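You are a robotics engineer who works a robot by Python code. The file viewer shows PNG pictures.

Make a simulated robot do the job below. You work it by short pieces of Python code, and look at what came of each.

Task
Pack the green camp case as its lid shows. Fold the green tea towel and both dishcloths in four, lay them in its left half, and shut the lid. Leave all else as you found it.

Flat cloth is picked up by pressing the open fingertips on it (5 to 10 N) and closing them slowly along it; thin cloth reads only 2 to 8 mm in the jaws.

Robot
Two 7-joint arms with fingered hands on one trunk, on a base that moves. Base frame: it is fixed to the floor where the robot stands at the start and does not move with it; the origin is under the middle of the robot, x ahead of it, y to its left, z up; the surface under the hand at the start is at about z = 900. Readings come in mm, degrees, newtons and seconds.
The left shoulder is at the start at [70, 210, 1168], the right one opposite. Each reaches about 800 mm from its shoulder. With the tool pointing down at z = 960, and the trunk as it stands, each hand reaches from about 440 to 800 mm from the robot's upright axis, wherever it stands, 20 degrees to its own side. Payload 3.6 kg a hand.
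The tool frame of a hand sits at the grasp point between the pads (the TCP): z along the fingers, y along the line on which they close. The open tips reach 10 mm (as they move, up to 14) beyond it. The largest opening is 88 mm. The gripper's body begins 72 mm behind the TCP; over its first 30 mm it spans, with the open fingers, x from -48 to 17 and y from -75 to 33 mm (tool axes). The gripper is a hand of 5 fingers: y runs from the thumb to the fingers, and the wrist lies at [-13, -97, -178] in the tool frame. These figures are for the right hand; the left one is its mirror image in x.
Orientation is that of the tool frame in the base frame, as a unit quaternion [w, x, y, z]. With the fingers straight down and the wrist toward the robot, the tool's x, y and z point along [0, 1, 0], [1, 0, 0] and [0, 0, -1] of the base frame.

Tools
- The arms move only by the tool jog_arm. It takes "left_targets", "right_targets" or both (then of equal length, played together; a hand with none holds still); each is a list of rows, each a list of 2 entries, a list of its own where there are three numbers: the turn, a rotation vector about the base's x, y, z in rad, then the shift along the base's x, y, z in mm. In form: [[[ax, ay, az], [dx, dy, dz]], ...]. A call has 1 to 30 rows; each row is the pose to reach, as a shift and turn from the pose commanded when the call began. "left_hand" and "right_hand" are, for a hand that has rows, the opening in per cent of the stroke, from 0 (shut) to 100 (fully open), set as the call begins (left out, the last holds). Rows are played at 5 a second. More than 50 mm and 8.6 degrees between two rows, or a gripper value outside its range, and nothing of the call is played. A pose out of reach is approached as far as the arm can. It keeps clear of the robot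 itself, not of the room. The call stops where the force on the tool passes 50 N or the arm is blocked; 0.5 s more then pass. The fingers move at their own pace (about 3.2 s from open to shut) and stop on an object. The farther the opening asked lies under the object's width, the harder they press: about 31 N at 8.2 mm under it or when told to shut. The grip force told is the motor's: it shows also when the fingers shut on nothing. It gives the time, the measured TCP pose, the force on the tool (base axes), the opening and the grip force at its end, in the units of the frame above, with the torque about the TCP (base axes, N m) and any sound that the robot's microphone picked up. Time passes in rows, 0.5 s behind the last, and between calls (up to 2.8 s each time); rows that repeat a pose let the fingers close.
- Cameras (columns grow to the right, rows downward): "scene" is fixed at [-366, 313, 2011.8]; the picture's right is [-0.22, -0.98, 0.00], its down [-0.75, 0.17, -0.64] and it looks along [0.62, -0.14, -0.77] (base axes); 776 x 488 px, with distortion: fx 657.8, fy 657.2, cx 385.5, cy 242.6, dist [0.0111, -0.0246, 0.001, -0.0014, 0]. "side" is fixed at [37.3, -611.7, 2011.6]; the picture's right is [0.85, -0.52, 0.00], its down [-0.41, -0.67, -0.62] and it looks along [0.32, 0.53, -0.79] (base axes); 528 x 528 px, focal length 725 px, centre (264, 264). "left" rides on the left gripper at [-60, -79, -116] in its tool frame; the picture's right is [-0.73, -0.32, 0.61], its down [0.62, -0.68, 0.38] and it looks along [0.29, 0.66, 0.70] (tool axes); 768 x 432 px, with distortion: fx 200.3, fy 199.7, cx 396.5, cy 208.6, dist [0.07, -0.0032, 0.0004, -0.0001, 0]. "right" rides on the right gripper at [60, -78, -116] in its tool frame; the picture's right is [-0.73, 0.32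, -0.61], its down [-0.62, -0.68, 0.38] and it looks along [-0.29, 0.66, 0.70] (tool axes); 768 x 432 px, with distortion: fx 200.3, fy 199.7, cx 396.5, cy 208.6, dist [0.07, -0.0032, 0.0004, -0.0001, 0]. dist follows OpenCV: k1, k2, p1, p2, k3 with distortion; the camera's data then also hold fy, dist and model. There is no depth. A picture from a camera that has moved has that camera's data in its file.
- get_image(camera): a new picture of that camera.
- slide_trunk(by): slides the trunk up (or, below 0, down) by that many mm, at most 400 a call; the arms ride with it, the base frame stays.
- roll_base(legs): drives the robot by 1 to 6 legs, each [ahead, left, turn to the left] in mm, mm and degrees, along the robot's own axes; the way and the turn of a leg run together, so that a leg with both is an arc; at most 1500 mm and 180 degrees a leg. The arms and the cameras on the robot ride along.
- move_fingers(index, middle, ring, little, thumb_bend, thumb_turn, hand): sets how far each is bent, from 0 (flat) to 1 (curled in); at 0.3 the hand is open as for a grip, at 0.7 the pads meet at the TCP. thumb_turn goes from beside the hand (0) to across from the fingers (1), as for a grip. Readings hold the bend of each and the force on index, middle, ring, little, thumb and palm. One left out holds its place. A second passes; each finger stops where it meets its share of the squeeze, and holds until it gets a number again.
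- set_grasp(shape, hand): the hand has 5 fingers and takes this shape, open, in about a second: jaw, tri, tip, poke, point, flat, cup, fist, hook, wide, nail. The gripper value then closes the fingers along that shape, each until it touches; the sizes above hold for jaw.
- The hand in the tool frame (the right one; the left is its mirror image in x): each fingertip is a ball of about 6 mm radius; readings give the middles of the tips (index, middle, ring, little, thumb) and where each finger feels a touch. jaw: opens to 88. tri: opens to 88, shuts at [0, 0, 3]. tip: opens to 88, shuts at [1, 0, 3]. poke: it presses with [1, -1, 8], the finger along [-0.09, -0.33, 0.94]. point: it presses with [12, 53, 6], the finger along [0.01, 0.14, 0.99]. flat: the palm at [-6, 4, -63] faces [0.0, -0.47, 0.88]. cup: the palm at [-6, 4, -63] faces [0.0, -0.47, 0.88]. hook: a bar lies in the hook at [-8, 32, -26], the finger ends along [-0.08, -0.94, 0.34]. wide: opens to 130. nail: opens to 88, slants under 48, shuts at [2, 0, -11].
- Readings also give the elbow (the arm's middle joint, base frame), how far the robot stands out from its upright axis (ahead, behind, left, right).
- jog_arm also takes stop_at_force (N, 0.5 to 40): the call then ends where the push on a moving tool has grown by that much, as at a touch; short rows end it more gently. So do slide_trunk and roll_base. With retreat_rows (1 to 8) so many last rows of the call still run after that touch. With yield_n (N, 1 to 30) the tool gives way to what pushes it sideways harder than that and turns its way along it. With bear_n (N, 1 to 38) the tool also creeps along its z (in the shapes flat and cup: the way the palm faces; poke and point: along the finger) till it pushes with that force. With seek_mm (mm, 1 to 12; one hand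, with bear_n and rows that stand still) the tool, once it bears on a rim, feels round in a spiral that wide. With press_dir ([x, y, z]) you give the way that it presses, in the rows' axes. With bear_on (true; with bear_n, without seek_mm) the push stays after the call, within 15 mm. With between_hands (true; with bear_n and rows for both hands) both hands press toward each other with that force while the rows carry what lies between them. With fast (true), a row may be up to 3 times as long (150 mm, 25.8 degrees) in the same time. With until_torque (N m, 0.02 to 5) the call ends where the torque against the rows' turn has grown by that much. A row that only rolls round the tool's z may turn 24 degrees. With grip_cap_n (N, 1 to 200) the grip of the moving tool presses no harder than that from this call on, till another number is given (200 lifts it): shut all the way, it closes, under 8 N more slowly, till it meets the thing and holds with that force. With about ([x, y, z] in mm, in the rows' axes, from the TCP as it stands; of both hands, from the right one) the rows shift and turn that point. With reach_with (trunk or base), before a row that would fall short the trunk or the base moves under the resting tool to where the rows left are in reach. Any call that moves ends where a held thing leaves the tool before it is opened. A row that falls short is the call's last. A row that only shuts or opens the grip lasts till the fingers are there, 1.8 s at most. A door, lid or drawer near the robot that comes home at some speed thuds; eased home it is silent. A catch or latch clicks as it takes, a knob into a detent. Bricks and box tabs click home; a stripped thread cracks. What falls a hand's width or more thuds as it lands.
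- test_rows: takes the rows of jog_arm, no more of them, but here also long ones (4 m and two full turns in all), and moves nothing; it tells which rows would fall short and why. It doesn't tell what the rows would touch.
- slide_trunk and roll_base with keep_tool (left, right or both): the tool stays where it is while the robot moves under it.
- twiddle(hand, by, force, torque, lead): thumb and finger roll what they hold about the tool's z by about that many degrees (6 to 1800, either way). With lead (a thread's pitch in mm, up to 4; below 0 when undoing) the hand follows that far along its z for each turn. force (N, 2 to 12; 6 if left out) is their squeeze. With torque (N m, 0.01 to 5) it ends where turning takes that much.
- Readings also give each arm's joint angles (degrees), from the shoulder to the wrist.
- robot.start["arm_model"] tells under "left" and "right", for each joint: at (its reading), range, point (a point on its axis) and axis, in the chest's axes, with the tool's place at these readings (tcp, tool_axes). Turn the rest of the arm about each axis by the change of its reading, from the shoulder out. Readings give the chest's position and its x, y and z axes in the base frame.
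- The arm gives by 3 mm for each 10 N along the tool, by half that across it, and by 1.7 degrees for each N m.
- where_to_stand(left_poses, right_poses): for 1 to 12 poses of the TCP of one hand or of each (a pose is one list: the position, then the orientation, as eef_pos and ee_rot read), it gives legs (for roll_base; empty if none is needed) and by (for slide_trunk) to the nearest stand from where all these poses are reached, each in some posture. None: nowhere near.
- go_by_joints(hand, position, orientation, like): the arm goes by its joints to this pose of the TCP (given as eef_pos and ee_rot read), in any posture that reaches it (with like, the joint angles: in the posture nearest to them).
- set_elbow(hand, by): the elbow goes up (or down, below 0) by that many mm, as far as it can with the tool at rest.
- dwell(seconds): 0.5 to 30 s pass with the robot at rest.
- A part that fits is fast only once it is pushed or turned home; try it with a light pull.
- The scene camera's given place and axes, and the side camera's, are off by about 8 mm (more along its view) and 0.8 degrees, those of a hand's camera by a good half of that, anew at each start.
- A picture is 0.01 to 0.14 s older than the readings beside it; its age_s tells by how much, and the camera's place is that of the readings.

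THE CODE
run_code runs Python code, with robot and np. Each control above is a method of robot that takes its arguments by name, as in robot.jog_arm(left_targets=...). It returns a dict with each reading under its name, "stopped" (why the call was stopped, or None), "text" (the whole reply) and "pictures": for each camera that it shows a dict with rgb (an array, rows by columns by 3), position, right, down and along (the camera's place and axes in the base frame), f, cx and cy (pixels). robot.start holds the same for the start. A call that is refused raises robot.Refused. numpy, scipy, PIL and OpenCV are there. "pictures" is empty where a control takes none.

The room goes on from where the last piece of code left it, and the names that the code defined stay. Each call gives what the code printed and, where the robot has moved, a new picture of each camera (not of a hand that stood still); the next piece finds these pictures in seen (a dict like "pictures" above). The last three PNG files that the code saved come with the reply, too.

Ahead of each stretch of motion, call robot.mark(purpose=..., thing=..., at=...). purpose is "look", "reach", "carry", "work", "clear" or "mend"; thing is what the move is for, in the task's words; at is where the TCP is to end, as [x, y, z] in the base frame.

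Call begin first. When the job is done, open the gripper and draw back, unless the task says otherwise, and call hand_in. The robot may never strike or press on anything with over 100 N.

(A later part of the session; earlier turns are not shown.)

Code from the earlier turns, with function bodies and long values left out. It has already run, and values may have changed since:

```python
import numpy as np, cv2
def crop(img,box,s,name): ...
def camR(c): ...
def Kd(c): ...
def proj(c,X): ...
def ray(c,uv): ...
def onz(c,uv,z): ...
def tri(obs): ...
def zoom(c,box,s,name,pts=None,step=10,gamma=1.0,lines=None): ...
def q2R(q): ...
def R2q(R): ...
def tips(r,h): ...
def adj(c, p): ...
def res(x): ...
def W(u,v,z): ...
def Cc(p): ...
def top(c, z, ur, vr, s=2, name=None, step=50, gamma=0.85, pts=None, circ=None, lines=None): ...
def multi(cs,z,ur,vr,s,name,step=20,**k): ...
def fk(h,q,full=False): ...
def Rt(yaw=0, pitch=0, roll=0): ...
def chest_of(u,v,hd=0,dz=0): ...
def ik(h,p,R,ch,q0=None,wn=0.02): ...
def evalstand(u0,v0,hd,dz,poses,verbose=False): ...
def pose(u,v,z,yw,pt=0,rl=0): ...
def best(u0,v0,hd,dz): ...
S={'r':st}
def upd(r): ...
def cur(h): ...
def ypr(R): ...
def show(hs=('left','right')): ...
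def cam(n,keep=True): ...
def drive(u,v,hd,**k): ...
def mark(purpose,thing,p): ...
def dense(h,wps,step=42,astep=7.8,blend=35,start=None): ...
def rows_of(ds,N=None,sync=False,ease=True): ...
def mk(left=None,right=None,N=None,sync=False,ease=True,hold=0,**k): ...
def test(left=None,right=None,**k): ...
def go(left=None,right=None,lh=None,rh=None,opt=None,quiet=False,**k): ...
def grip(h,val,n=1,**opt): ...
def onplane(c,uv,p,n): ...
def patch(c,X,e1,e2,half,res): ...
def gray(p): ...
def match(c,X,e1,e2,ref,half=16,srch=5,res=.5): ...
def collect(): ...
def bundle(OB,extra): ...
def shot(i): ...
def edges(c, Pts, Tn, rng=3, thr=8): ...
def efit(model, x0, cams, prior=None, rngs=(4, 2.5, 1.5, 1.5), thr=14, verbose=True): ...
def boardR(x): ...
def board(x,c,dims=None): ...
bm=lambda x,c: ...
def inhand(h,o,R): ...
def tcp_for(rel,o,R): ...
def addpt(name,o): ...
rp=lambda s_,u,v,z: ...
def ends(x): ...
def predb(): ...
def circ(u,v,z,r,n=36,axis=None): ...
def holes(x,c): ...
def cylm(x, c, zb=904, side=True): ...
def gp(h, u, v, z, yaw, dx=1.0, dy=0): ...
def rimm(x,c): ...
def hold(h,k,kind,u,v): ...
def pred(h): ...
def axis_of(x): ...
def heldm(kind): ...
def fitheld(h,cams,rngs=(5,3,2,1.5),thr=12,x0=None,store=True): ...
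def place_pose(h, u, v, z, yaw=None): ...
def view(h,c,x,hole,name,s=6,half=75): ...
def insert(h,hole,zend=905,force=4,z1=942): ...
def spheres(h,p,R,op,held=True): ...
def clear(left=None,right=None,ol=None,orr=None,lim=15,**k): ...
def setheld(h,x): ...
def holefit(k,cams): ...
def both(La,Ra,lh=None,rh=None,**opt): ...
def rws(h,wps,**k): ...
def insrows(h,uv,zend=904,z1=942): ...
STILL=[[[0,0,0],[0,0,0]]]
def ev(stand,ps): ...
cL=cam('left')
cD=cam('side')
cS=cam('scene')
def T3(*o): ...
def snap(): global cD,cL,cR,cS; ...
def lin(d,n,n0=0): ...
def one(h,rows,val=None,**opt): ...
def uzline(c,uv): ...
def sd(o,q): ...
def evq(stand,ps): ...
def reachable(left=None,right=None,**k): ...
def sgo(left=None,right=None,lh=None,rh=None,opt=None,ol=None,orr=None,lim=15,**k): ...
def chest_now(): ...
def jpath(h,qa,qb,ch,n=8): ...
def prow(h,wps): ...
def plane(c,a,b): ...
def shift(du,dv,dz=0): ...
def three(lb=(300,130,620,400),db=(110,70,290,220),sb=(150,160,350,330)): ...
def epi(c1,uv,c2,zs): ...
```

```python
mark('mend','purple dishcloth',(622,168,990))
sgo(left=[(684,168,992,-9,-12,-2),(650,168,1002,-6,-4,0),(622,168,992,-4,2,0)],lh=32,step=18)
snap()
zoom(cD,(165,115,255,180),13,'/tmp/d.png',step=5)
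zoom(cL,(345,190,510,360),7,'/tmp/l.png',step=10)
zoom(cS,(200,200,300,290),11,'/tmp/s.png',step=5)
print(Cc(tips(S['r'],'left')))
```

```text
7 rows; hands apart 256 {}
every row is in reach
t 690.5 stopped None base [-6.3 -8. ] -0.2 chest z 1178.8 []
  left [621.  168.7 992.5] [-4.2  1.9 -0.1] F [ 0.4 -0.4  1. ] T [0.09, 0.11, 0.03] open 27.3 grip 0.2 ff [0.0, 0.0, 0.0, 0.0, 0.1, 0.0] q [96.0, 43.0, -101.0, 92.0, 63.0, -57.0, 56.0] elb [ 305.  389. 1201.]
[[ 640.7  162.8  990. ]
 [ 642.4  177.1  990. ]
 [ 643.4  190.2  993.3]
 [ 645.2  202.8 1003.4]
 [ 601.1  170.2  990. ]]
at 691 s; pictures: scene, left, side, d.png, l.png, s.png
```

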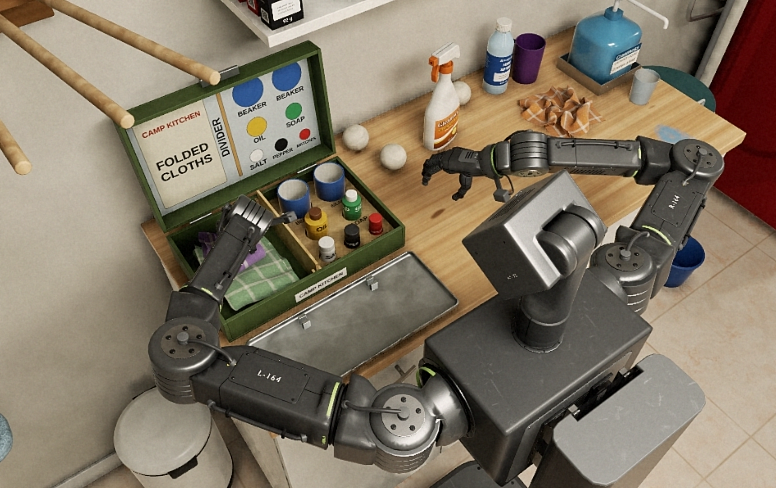

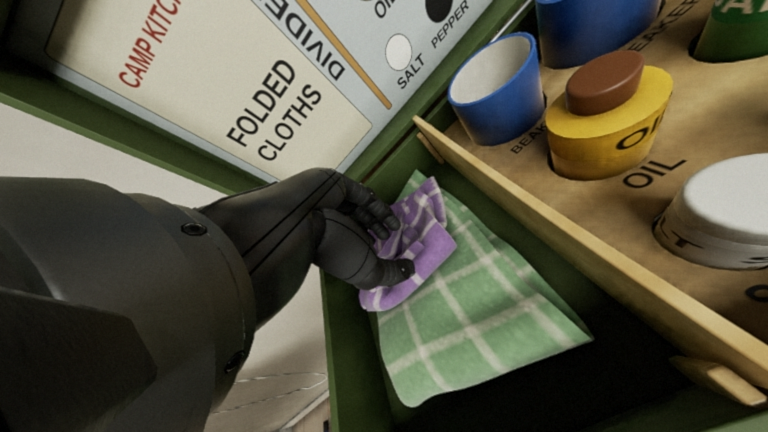

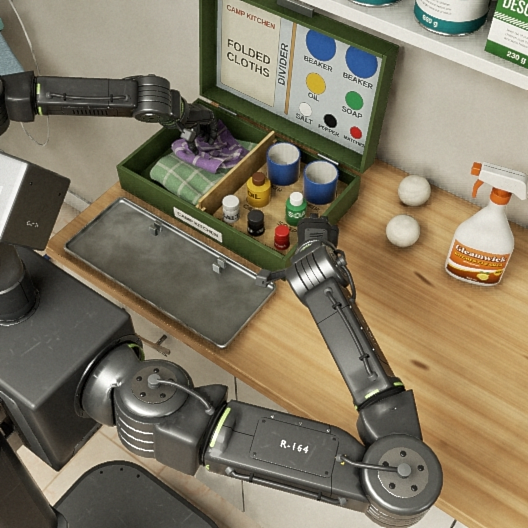

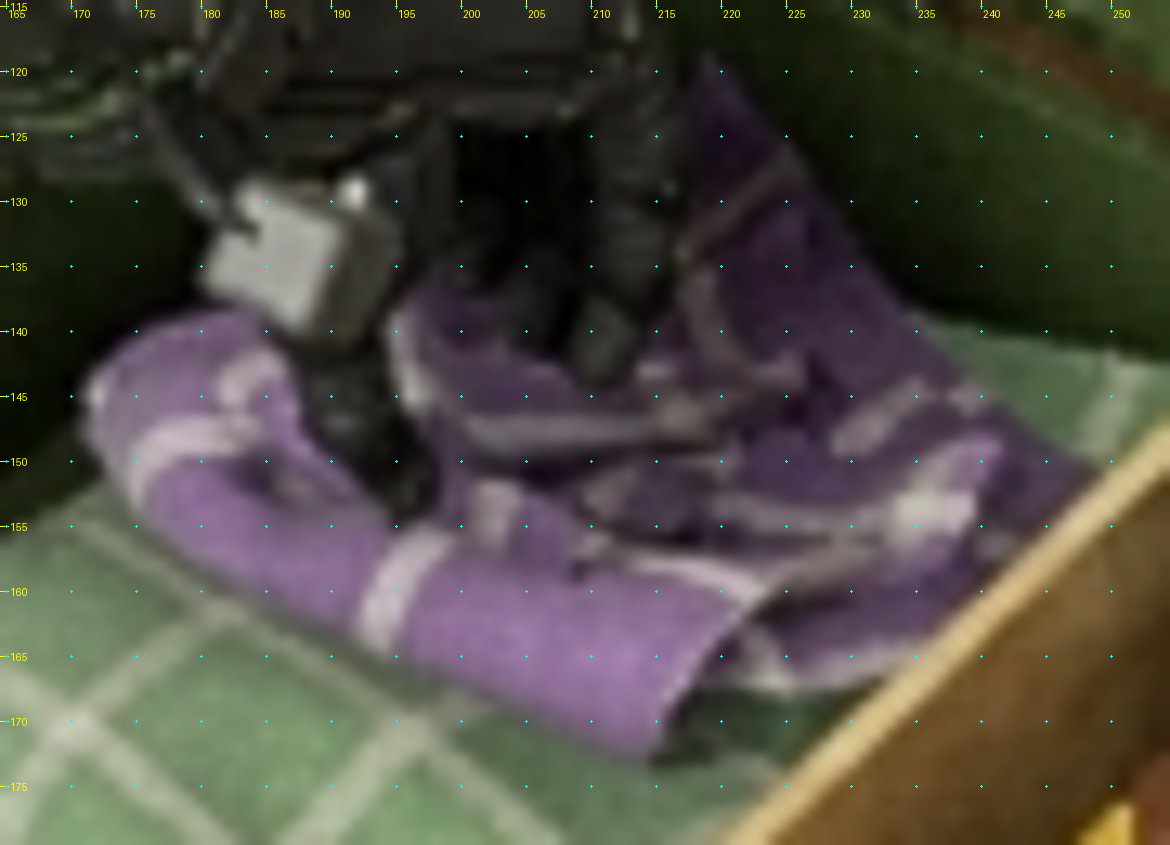

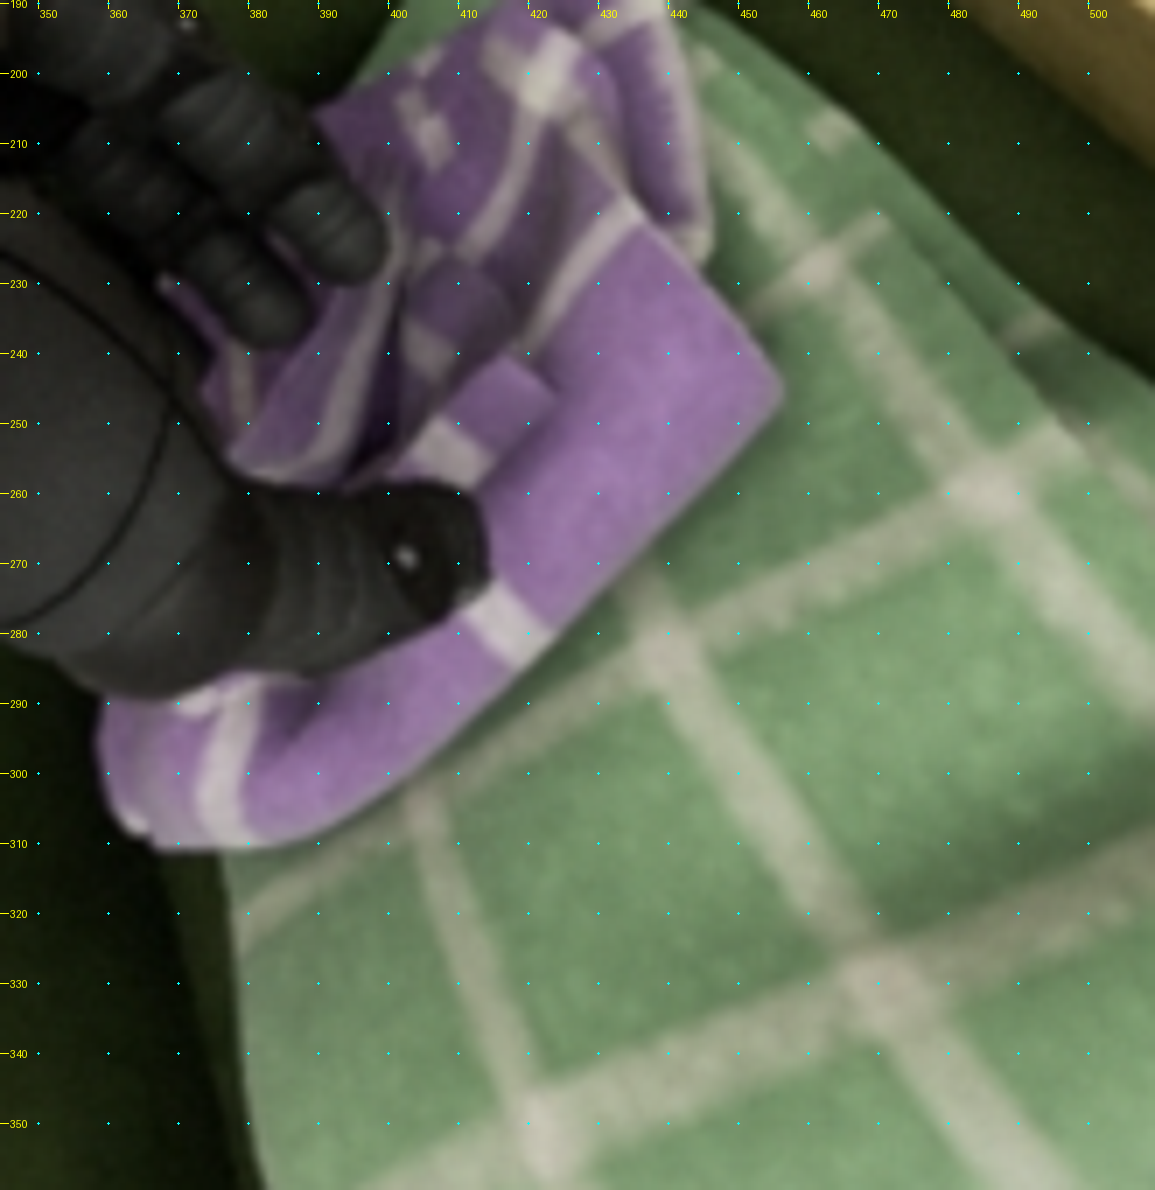

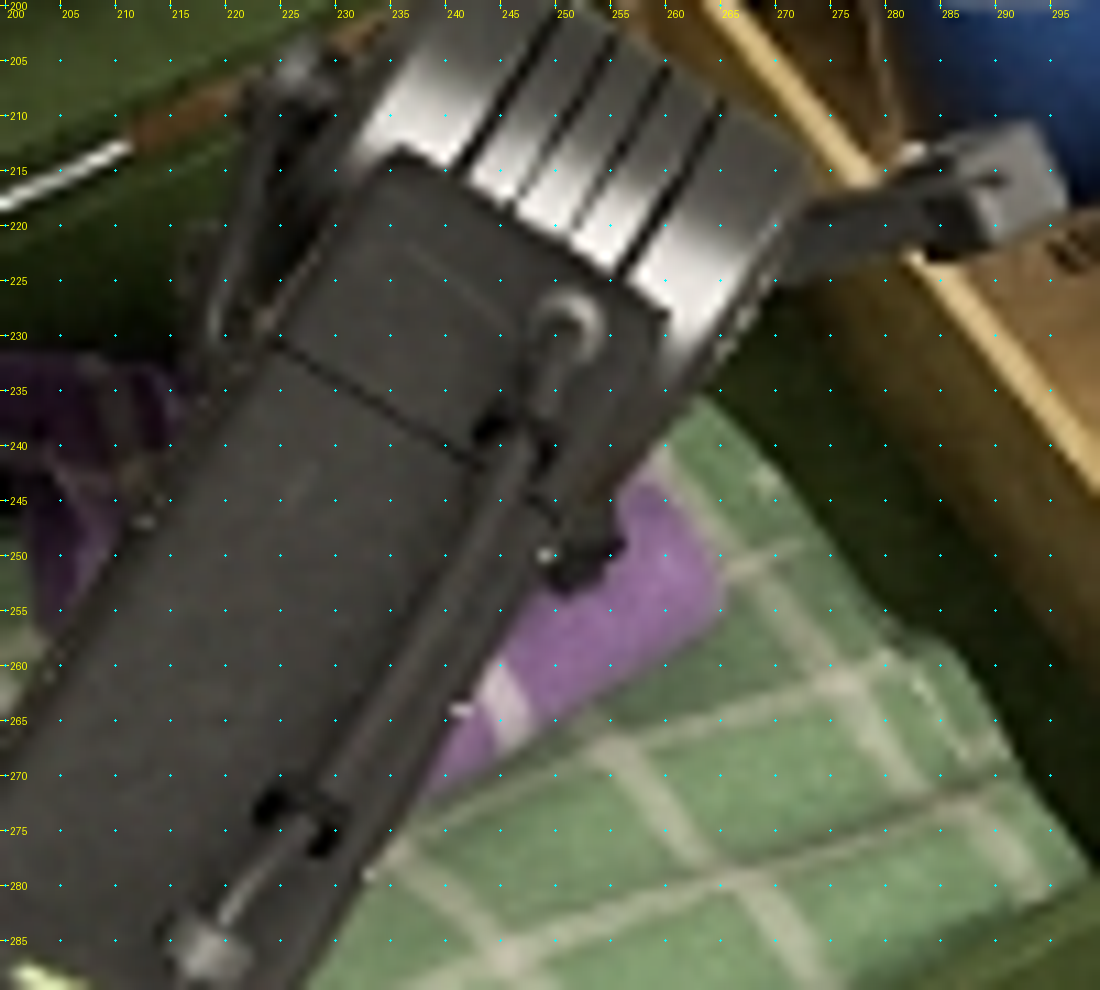

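```python
for k,a,b in [('L4 tip',(424,247),(209,158.5)),('roll top',(416.5,241),(209,154.5)),('stripe top',(407,250),(203,152)),('stripe bot',(413,258),(203,156.5)),('BR',(456,245),(214.5,173)),('tube stripe',(414,275),(197.5,156.5)),('L3 hem',(391,255),(201,147.5))]:
    print(k,end=' '); T3((cL,a),(cD,b))
tp=tips(S['r'],'left')
print(proj(cL,tp), proj(cD,tp))
```

```text
L4 tip [629.  162.4 950.6] [1.4, 0.6]
roll top [631.6 162.6 960.7] [0.3, 0.1]
stripe top [625.5 172.5 967.6] [0.4, 0.2]
stripe bot [629.9 179.4 946.5] [1.1, 0.5]
BR [619.3 140.5 930.1] [0.0, 0.0]
tube stripe [605.2 175.  967.9] [4.1, 1.5]
L3 hem [655.3 205.  939.2] [0.3, 0.2]
[[393.2 223.3]
 [381.5 232.4]
 [368.6 239.9]
 [350.3 244.1]
 [404.9 265.7]] [[210.8 141.5]
 [205.8 138.3]
 [201.  134.3]
 [196.4 127.6]
 [195.8 150.9]]
at 691 s; pictures: none, as the robot has not moved
```

```python
print({k:(type(v),getattr(v,'shape',None)) for k,v in cL.items()})
def recam(c,h,wp):
    p0,R0=cur(h)
    p1=W(*wp[:3]); R1=Rt(*wp[3:6])
    A=R1@R0.T
    d=dict(c)
    d['position']=p1+A@(np.array(c['position'])-p0)
    for k in ('right','down','along'): d[k]=A@np.array(c[k])
    return d
try:
    cP=recam(cL,'left',(692.4,167.8,964.3,-9.7,-16.7,-2.9))
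    for k,a,b,c in [('L4 tip',(475,325.5),(424,247),(209,158.5)),('BR',(504,299),(456,245),(214.5,173)),('stripe',(456,332),(407,250),(203,152)),('L3hem',(435,310),(400,224),(216,146.5))]:
        print(k,end=' '); T3((cP,a),(cL,b)); T3((cP,a),(cL,b),(cD,c))
except Exception as e:
    import traceback; traceback.print_exc()
```

```text
{'position': (<class 'numpy.ndarray'>, (3,)), 'right': (<class 'numpy.ndarray'>, (3,)), 'down': (<class 'numpy.ndarray'>, (3,)), 'along': (<class 'numpy.ndarray'>, (3,)), 'f': (<class 'float'>, None), 'cx': (<class 'float'>, None), 'cy': (<class 'float'>, None), 'fy': (<class 'float'>, None), 'dist': (<class 'numpy.ndarray'>, (5,)), 'model': (<class 'str'>, None), 'age_s': (<class 'float'>, None), 'rgb': (<class 'numpy.ndarray'>, (432, 768, 3))}
L4 tip [618.8 159.2 964.7] [1.7, 1.1]
[620.1 157.9 962.8] [5.5, 0.9, 1.9]
BR [616.1 139.6 936.5] [0.3, 0.2]
[616.6 139.4 933.9] [1.8, 0.9, 0.6]
stripe [623.1 170.3 971.5] [0.8, 0.5]
[623.1 170.5 970.7] [0.7, 0.8, 0.2]
L3hem [638.4 162.3 987.1] [6.0, 3.8]
[641.4 160.  982. ] [14.3, 0.7, 4.1]
at 691 s; pictures: none, as the robot has not moved
```

```python
mark('mend','purple dishcloth',(619,168,966))
sgo(left=[(618,168,984,-4,2,0),(619,168,966,-4,2,0)],lh=20,step=8)
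snap()
zoom(cD,(165,115,255,180),13,'/tmp/d.png',step=5)
zoom(cL,(345,190,510,360),7,'/tmp/l.png',step=10)
print(Cc(tips(S['r'],'left')))
```

```text
5 rows; hands apart 255 {}
every row is in reach
t 691.9 stopped None base [-6.3 -8. ] -0.2 chest z 1178.8 []
  left [619.5 168.1 965.6] [-3.8  1.8 -0.1] F [-0.4 -0.3  0.5] T [0.04, -0.03, 0.04] open 17.6 grip 0.0 ff [0.1, 0.1, 0.0, 0.1, 0.0, 0.0] q [94.0, 43.0, -102.0, 92.0, 59.0, -56.0, 58.0] elb [ 306.  387. 1188.]
[[633.9 161.7 963.2]
 [635.3 176.4 963.5]
 [636.4 190.5 965.6]
 [638.6 203.3 977.2]
 [604.6 169.  963.7]]
at 692 s; pictures: scene, left, side, d.png, l.png
```

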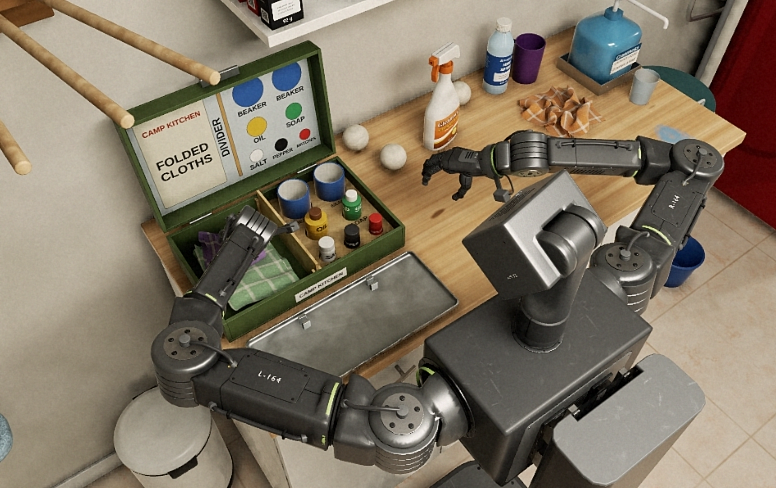

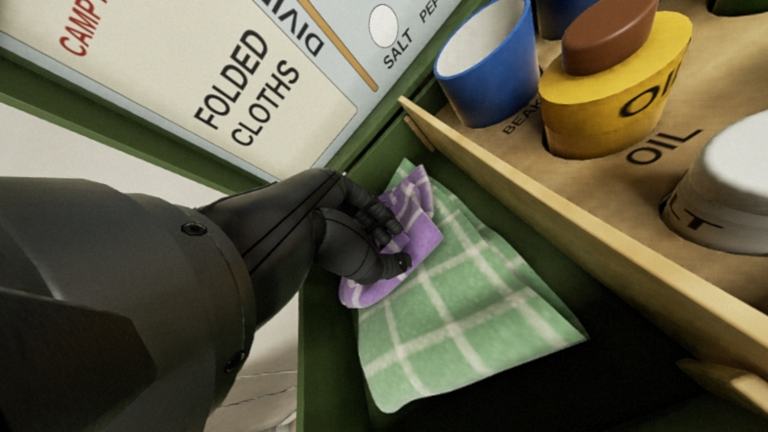

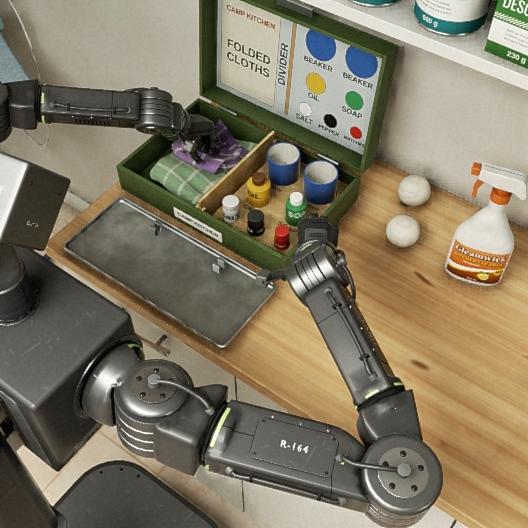

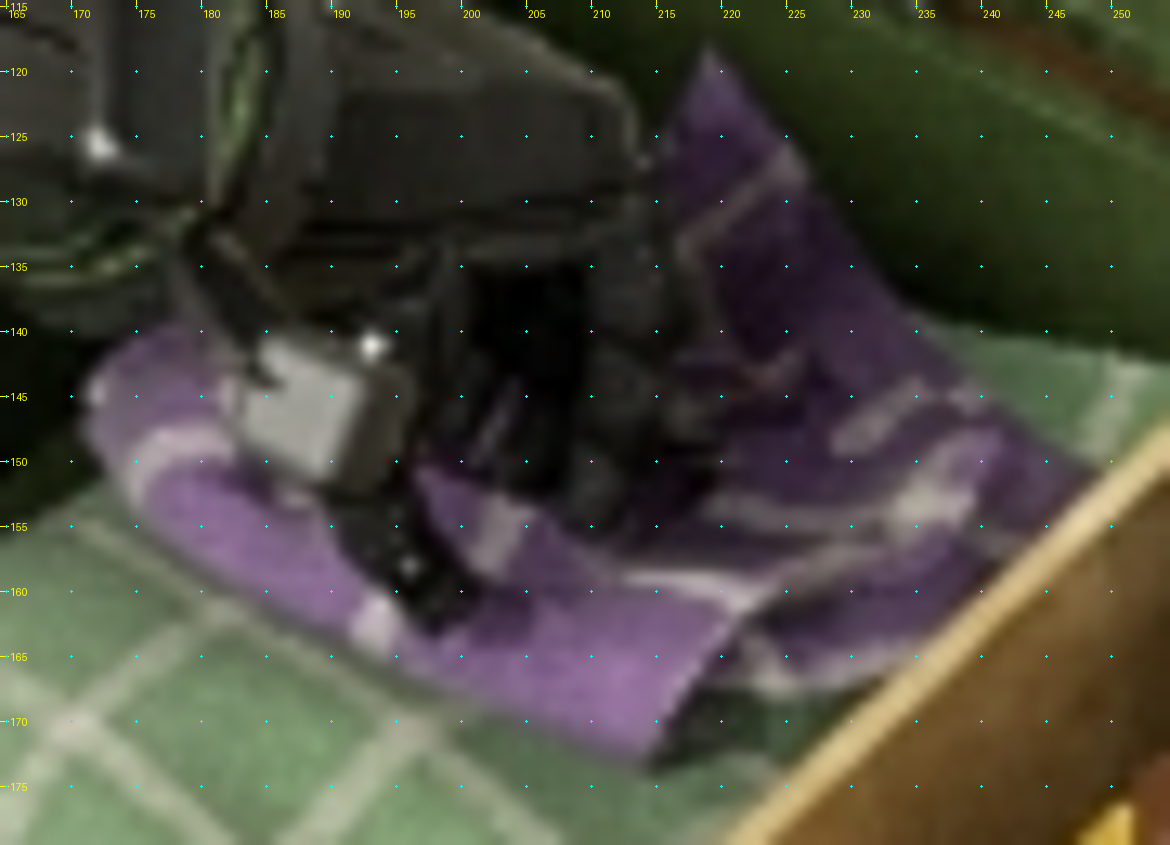

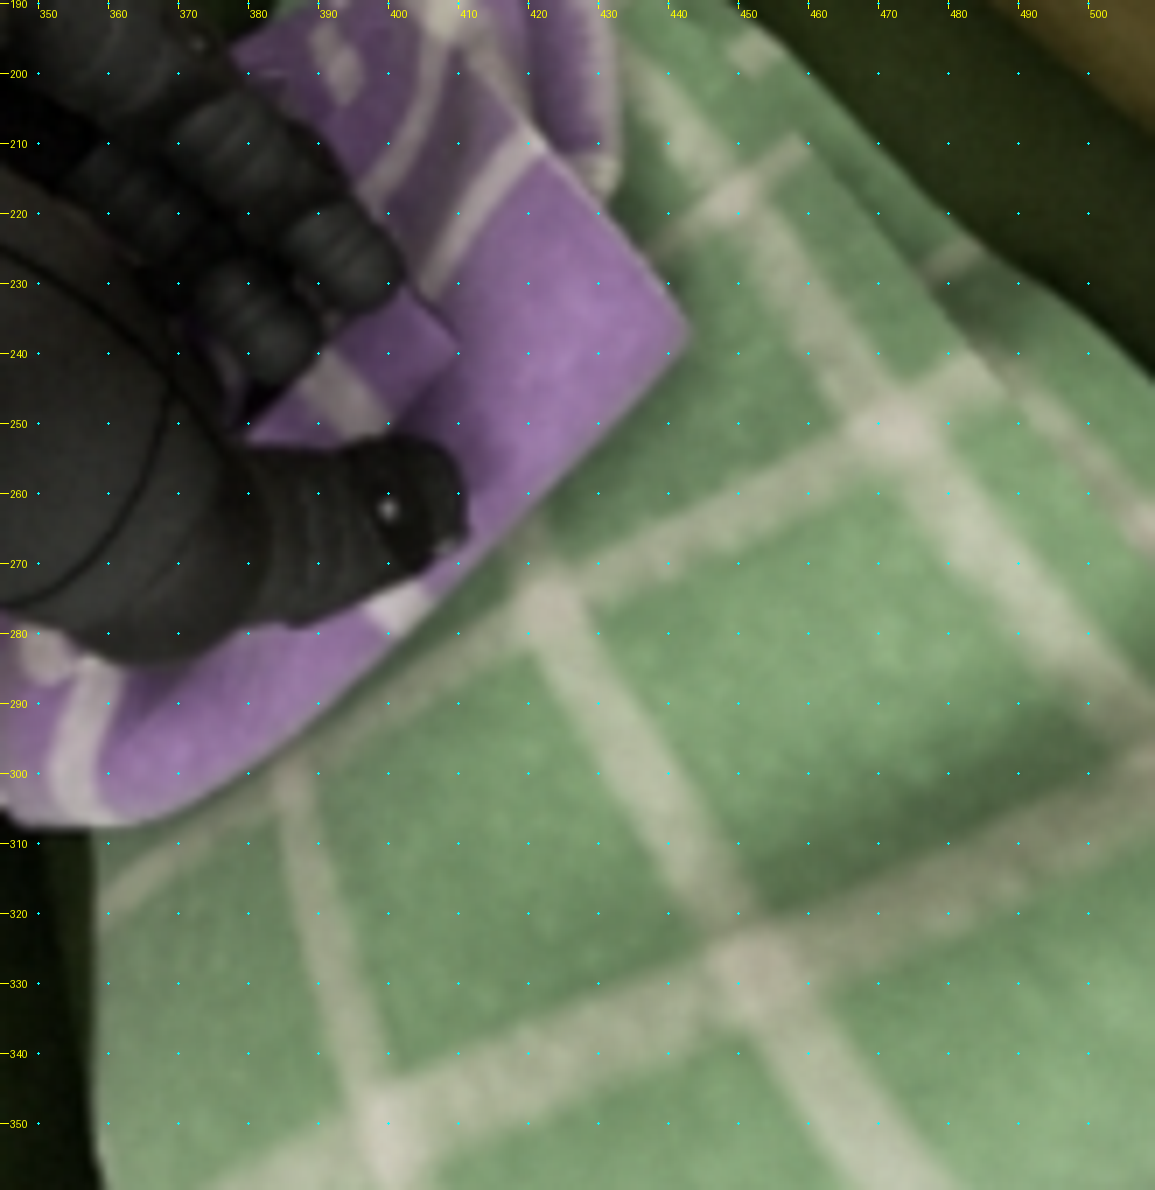

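```python
mark('mend','purple dishcloth',(615,168,1010))
r=one('left',[shift(1,0,-3),shift(1.5,0,-5)]+[shift(1.5,0,-6)]*4,val=0,grip_cap_n=16)
sgo(left=[(618,168,985,-4,3,0),(612,168,1015,-5,6,0)],step=14)
snap()
three()
```

```text
t 693.6 stopped None base [-6.3 -8. ] -0.2 chest z 1178.8 []
  left [621.  167.5 959.5] [-3.8  1.8 -0.1] F [-0.2 -0.2  0.6] T [0.05, 0.01, 0.03] open 0.0 grip 16.2 ff [0.0, 0.1, 0.0, 0.1, 0.1, 0.1] q [93.0, 43.0, -102.0, 92.0, 59.0, -55.0, 59.0] elb [ 307.  386. 1185.]
  right [ 458.4 -189.4 1071.5] [32.3 20.7  0. ] F [-0.9 -0.4  0.4] T [0.0, -0.07, -0.07] open 53.4 grip 0.1 ff [0.0, 0.0, 0.0, 0.1, 0.0, 0.1] q [81.0, 76.0, -74.0, 135.0, 62.0, -46.0, 37.0] elb [ 155. -512. 1171.]
6 rows; hands apart 254 {}
every row is in reach
t 695.3 stopped None base [-6.3 -8. ] -0.2 chest z 1176.1 []
  left [ 611.7  168.1 1014.9] [-5.3  6.   0.2] F [-0.1 -0.2 -0.6] T [0.03, -0.06, 0.02] open 0.0 grip 3.2 ff [0.0, 0.0, 0.0, 0.1, 0.1, 0.0] q [99.0, 46.0, -101.0, 99.0, 59.0, -58.0, 59.0] elb [ 293.  401. 1207.]
at 695 s; pictures: scene, left, side, l.png, d.png, s.png
```

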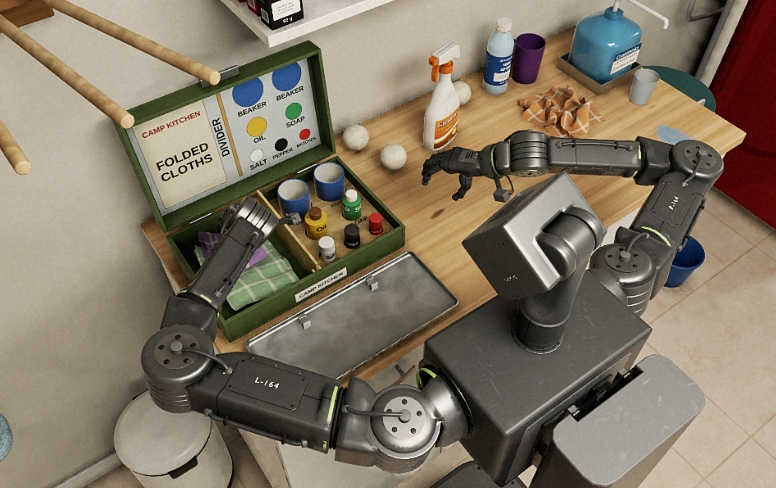

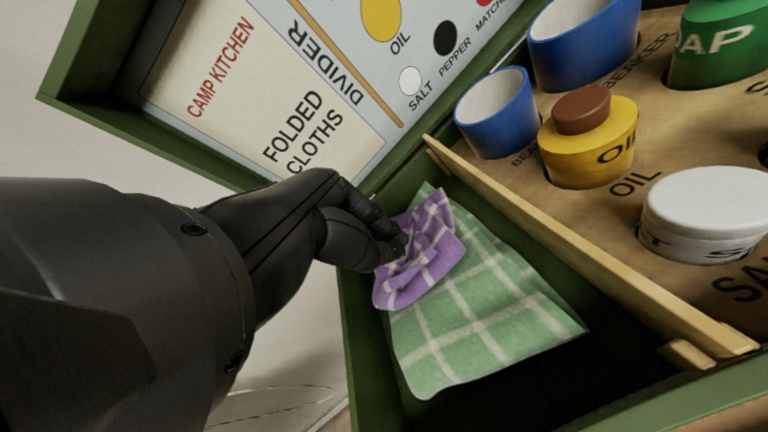

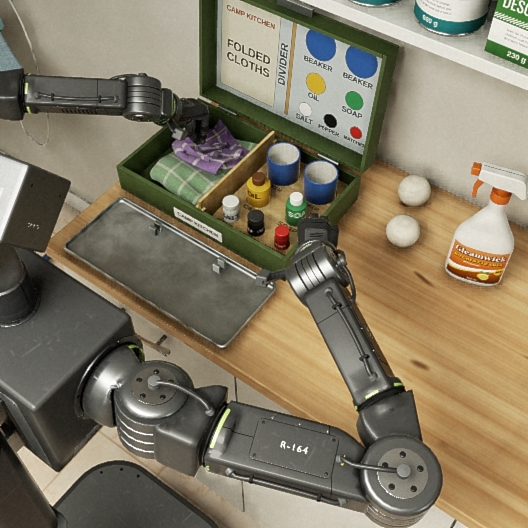

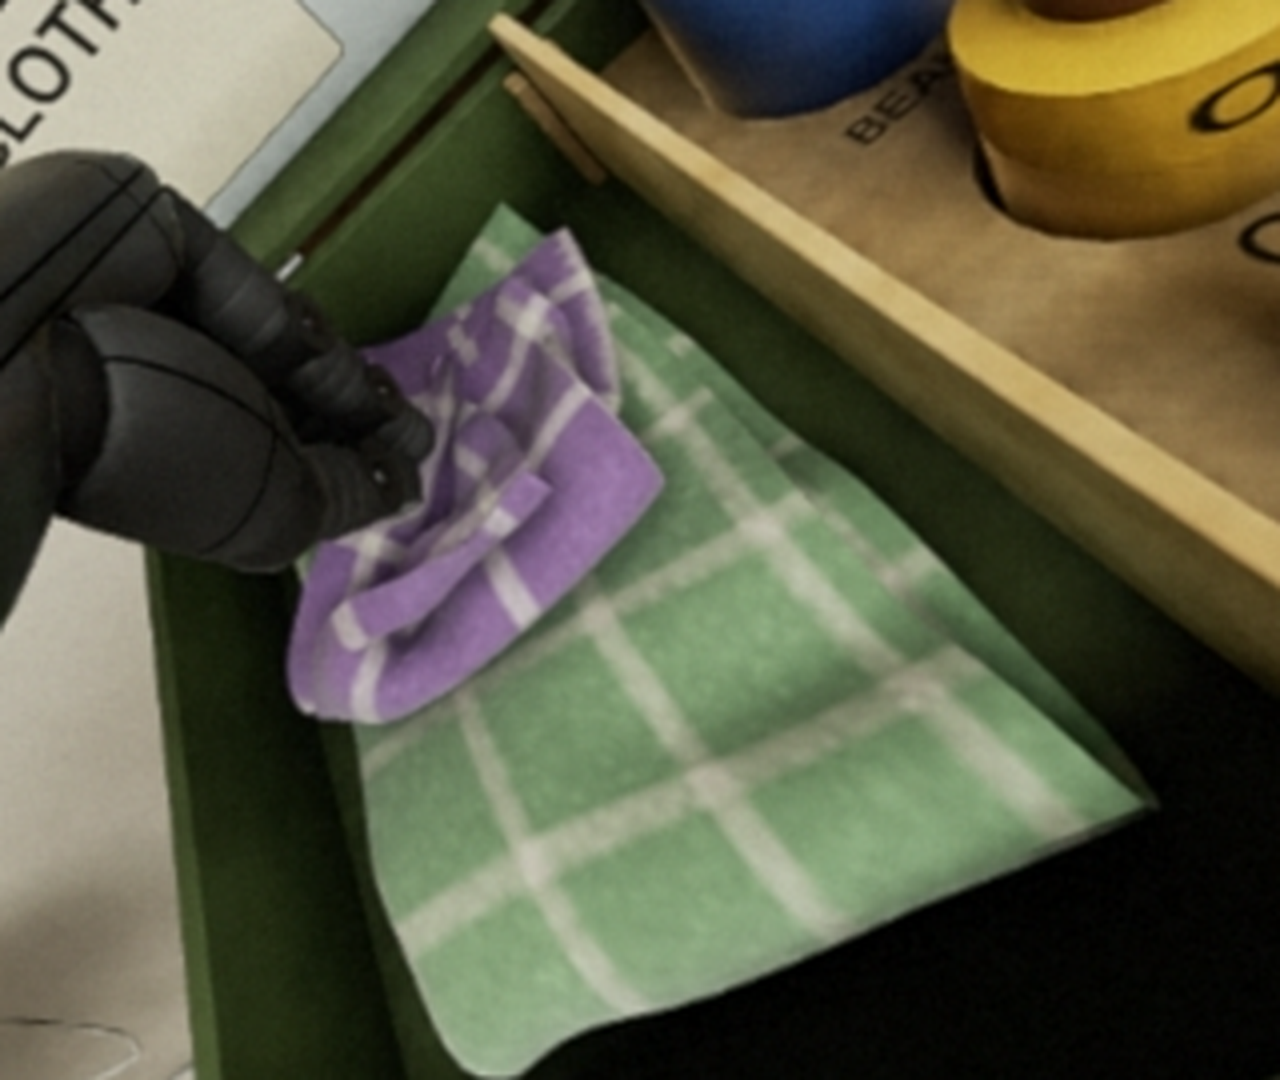

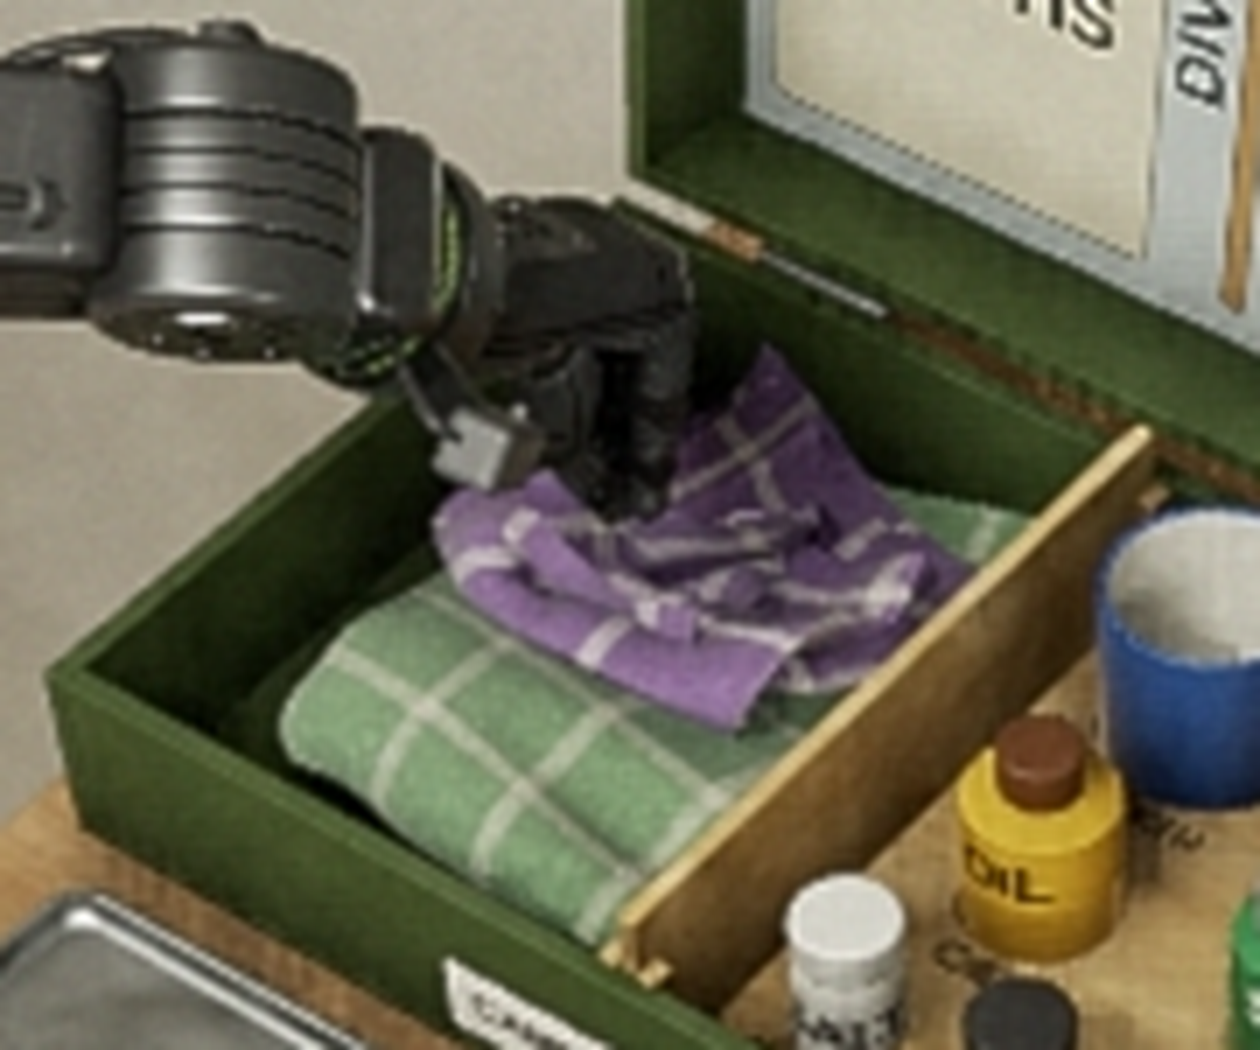

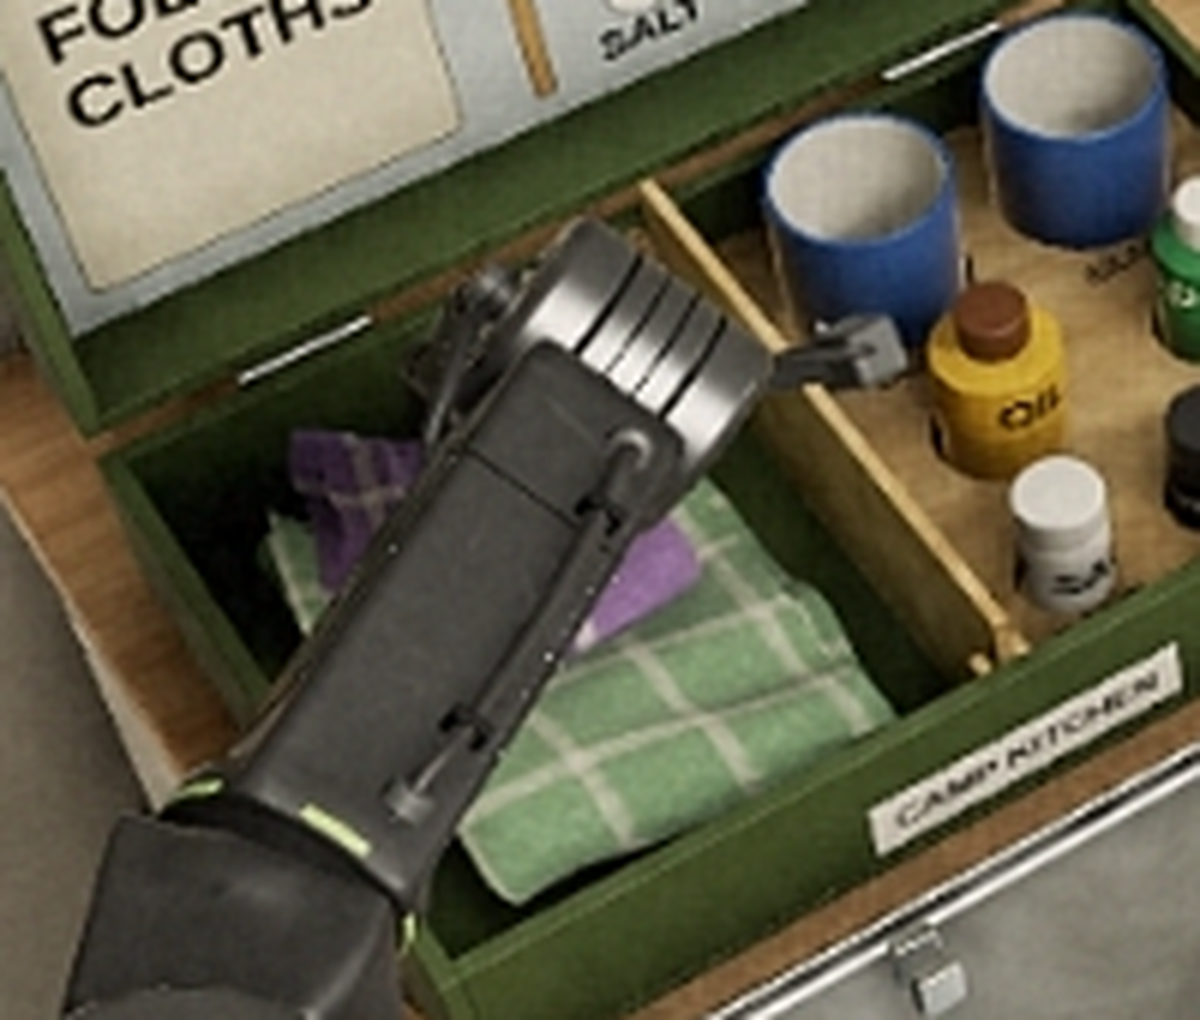

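```python
zoom(cD,(165,110,255,180),13,'/tmp/d.png',step=5)
zoom(cL,(360,180,480,320),8,'/tmp/l.png',step=10)
T3((cD,(219.5,118.5)),(cS,(198.7,232)))
T3((cL,(437,251)),(cD,(209,161)))
T3((cL,(431.5,247)),(cD,(209,156)))
T3((cL,(442,187)),(cD,(254,152)))
```

```text
[747.6 226.8 943.1] [0.4, 0.4]
[627.4 160.6 946.4] [0.4, 0.2]
[626.2 159.1 961.4] [1.4, 0.7]
[716.5 110.7 927. ] [2.4, 1.6]
at 695 s; pictures: d.png, l.png
```

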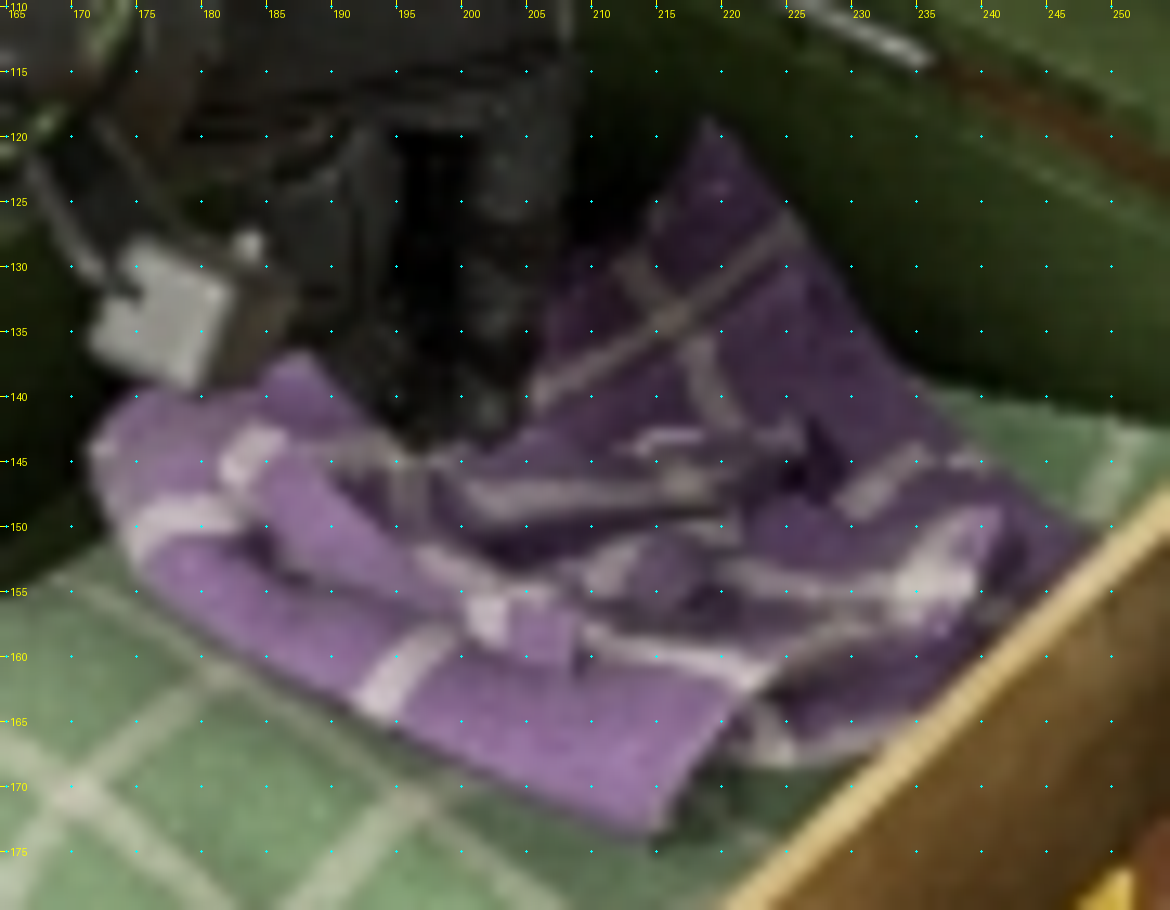

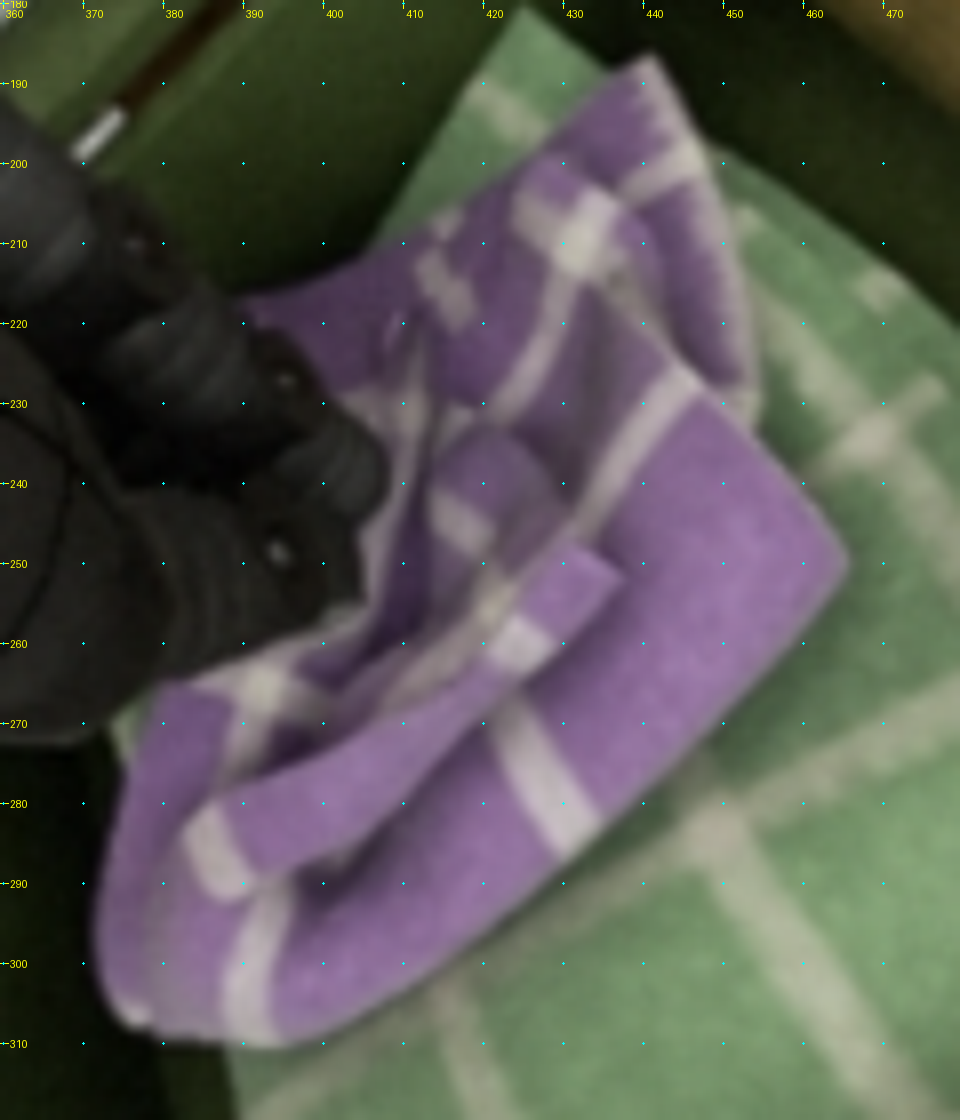

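```python
mark('mend','purple dishcloth',(616,168,950))
sgo(left=[(620,168,985,-5,-4,0),(623,168,965,-5,-8,0),(623,168,951,-5,-8,0,{'step':7})],lh=25,step=16)
snap()
zoom(cD,(165,110,255,180),13,'/tmp/d.png',step=5)
zoom(cL,(350,180,470,320),8,'/tmp/l.png',step=10)
print(Cc(tips(S['r'],'left')))
```

```text
7 rows; hands apart 257 {}
every row is in reach
t 697.1 stopped None base [-6.3 -8. ] -0.2 chest z 1178.1 []
  left [623.9 167.7 951. ] [-4.7 -8.   0. ] F [-0.1  0.2  1.3] T [0.01, 0.04, 0.0] open 22.6 grip 0.2 ff [0.0, 0.0, 0.0, 0.0, 0.1, 0.0] q [94.0, 38.0, -103.0, 82.0, 73.0, -58.0, 46.0] elb [ 323.  364. 1189.]
[[639.1 161.1 945.7]
 [640.2 176.7 944.4]
 [642.  188.6 948.8]
 [647.2 201.9 959.8]
 [606.1 169.4 951.7]]
at 697 s; pictures: scene, left, side, d.png, l.png
```

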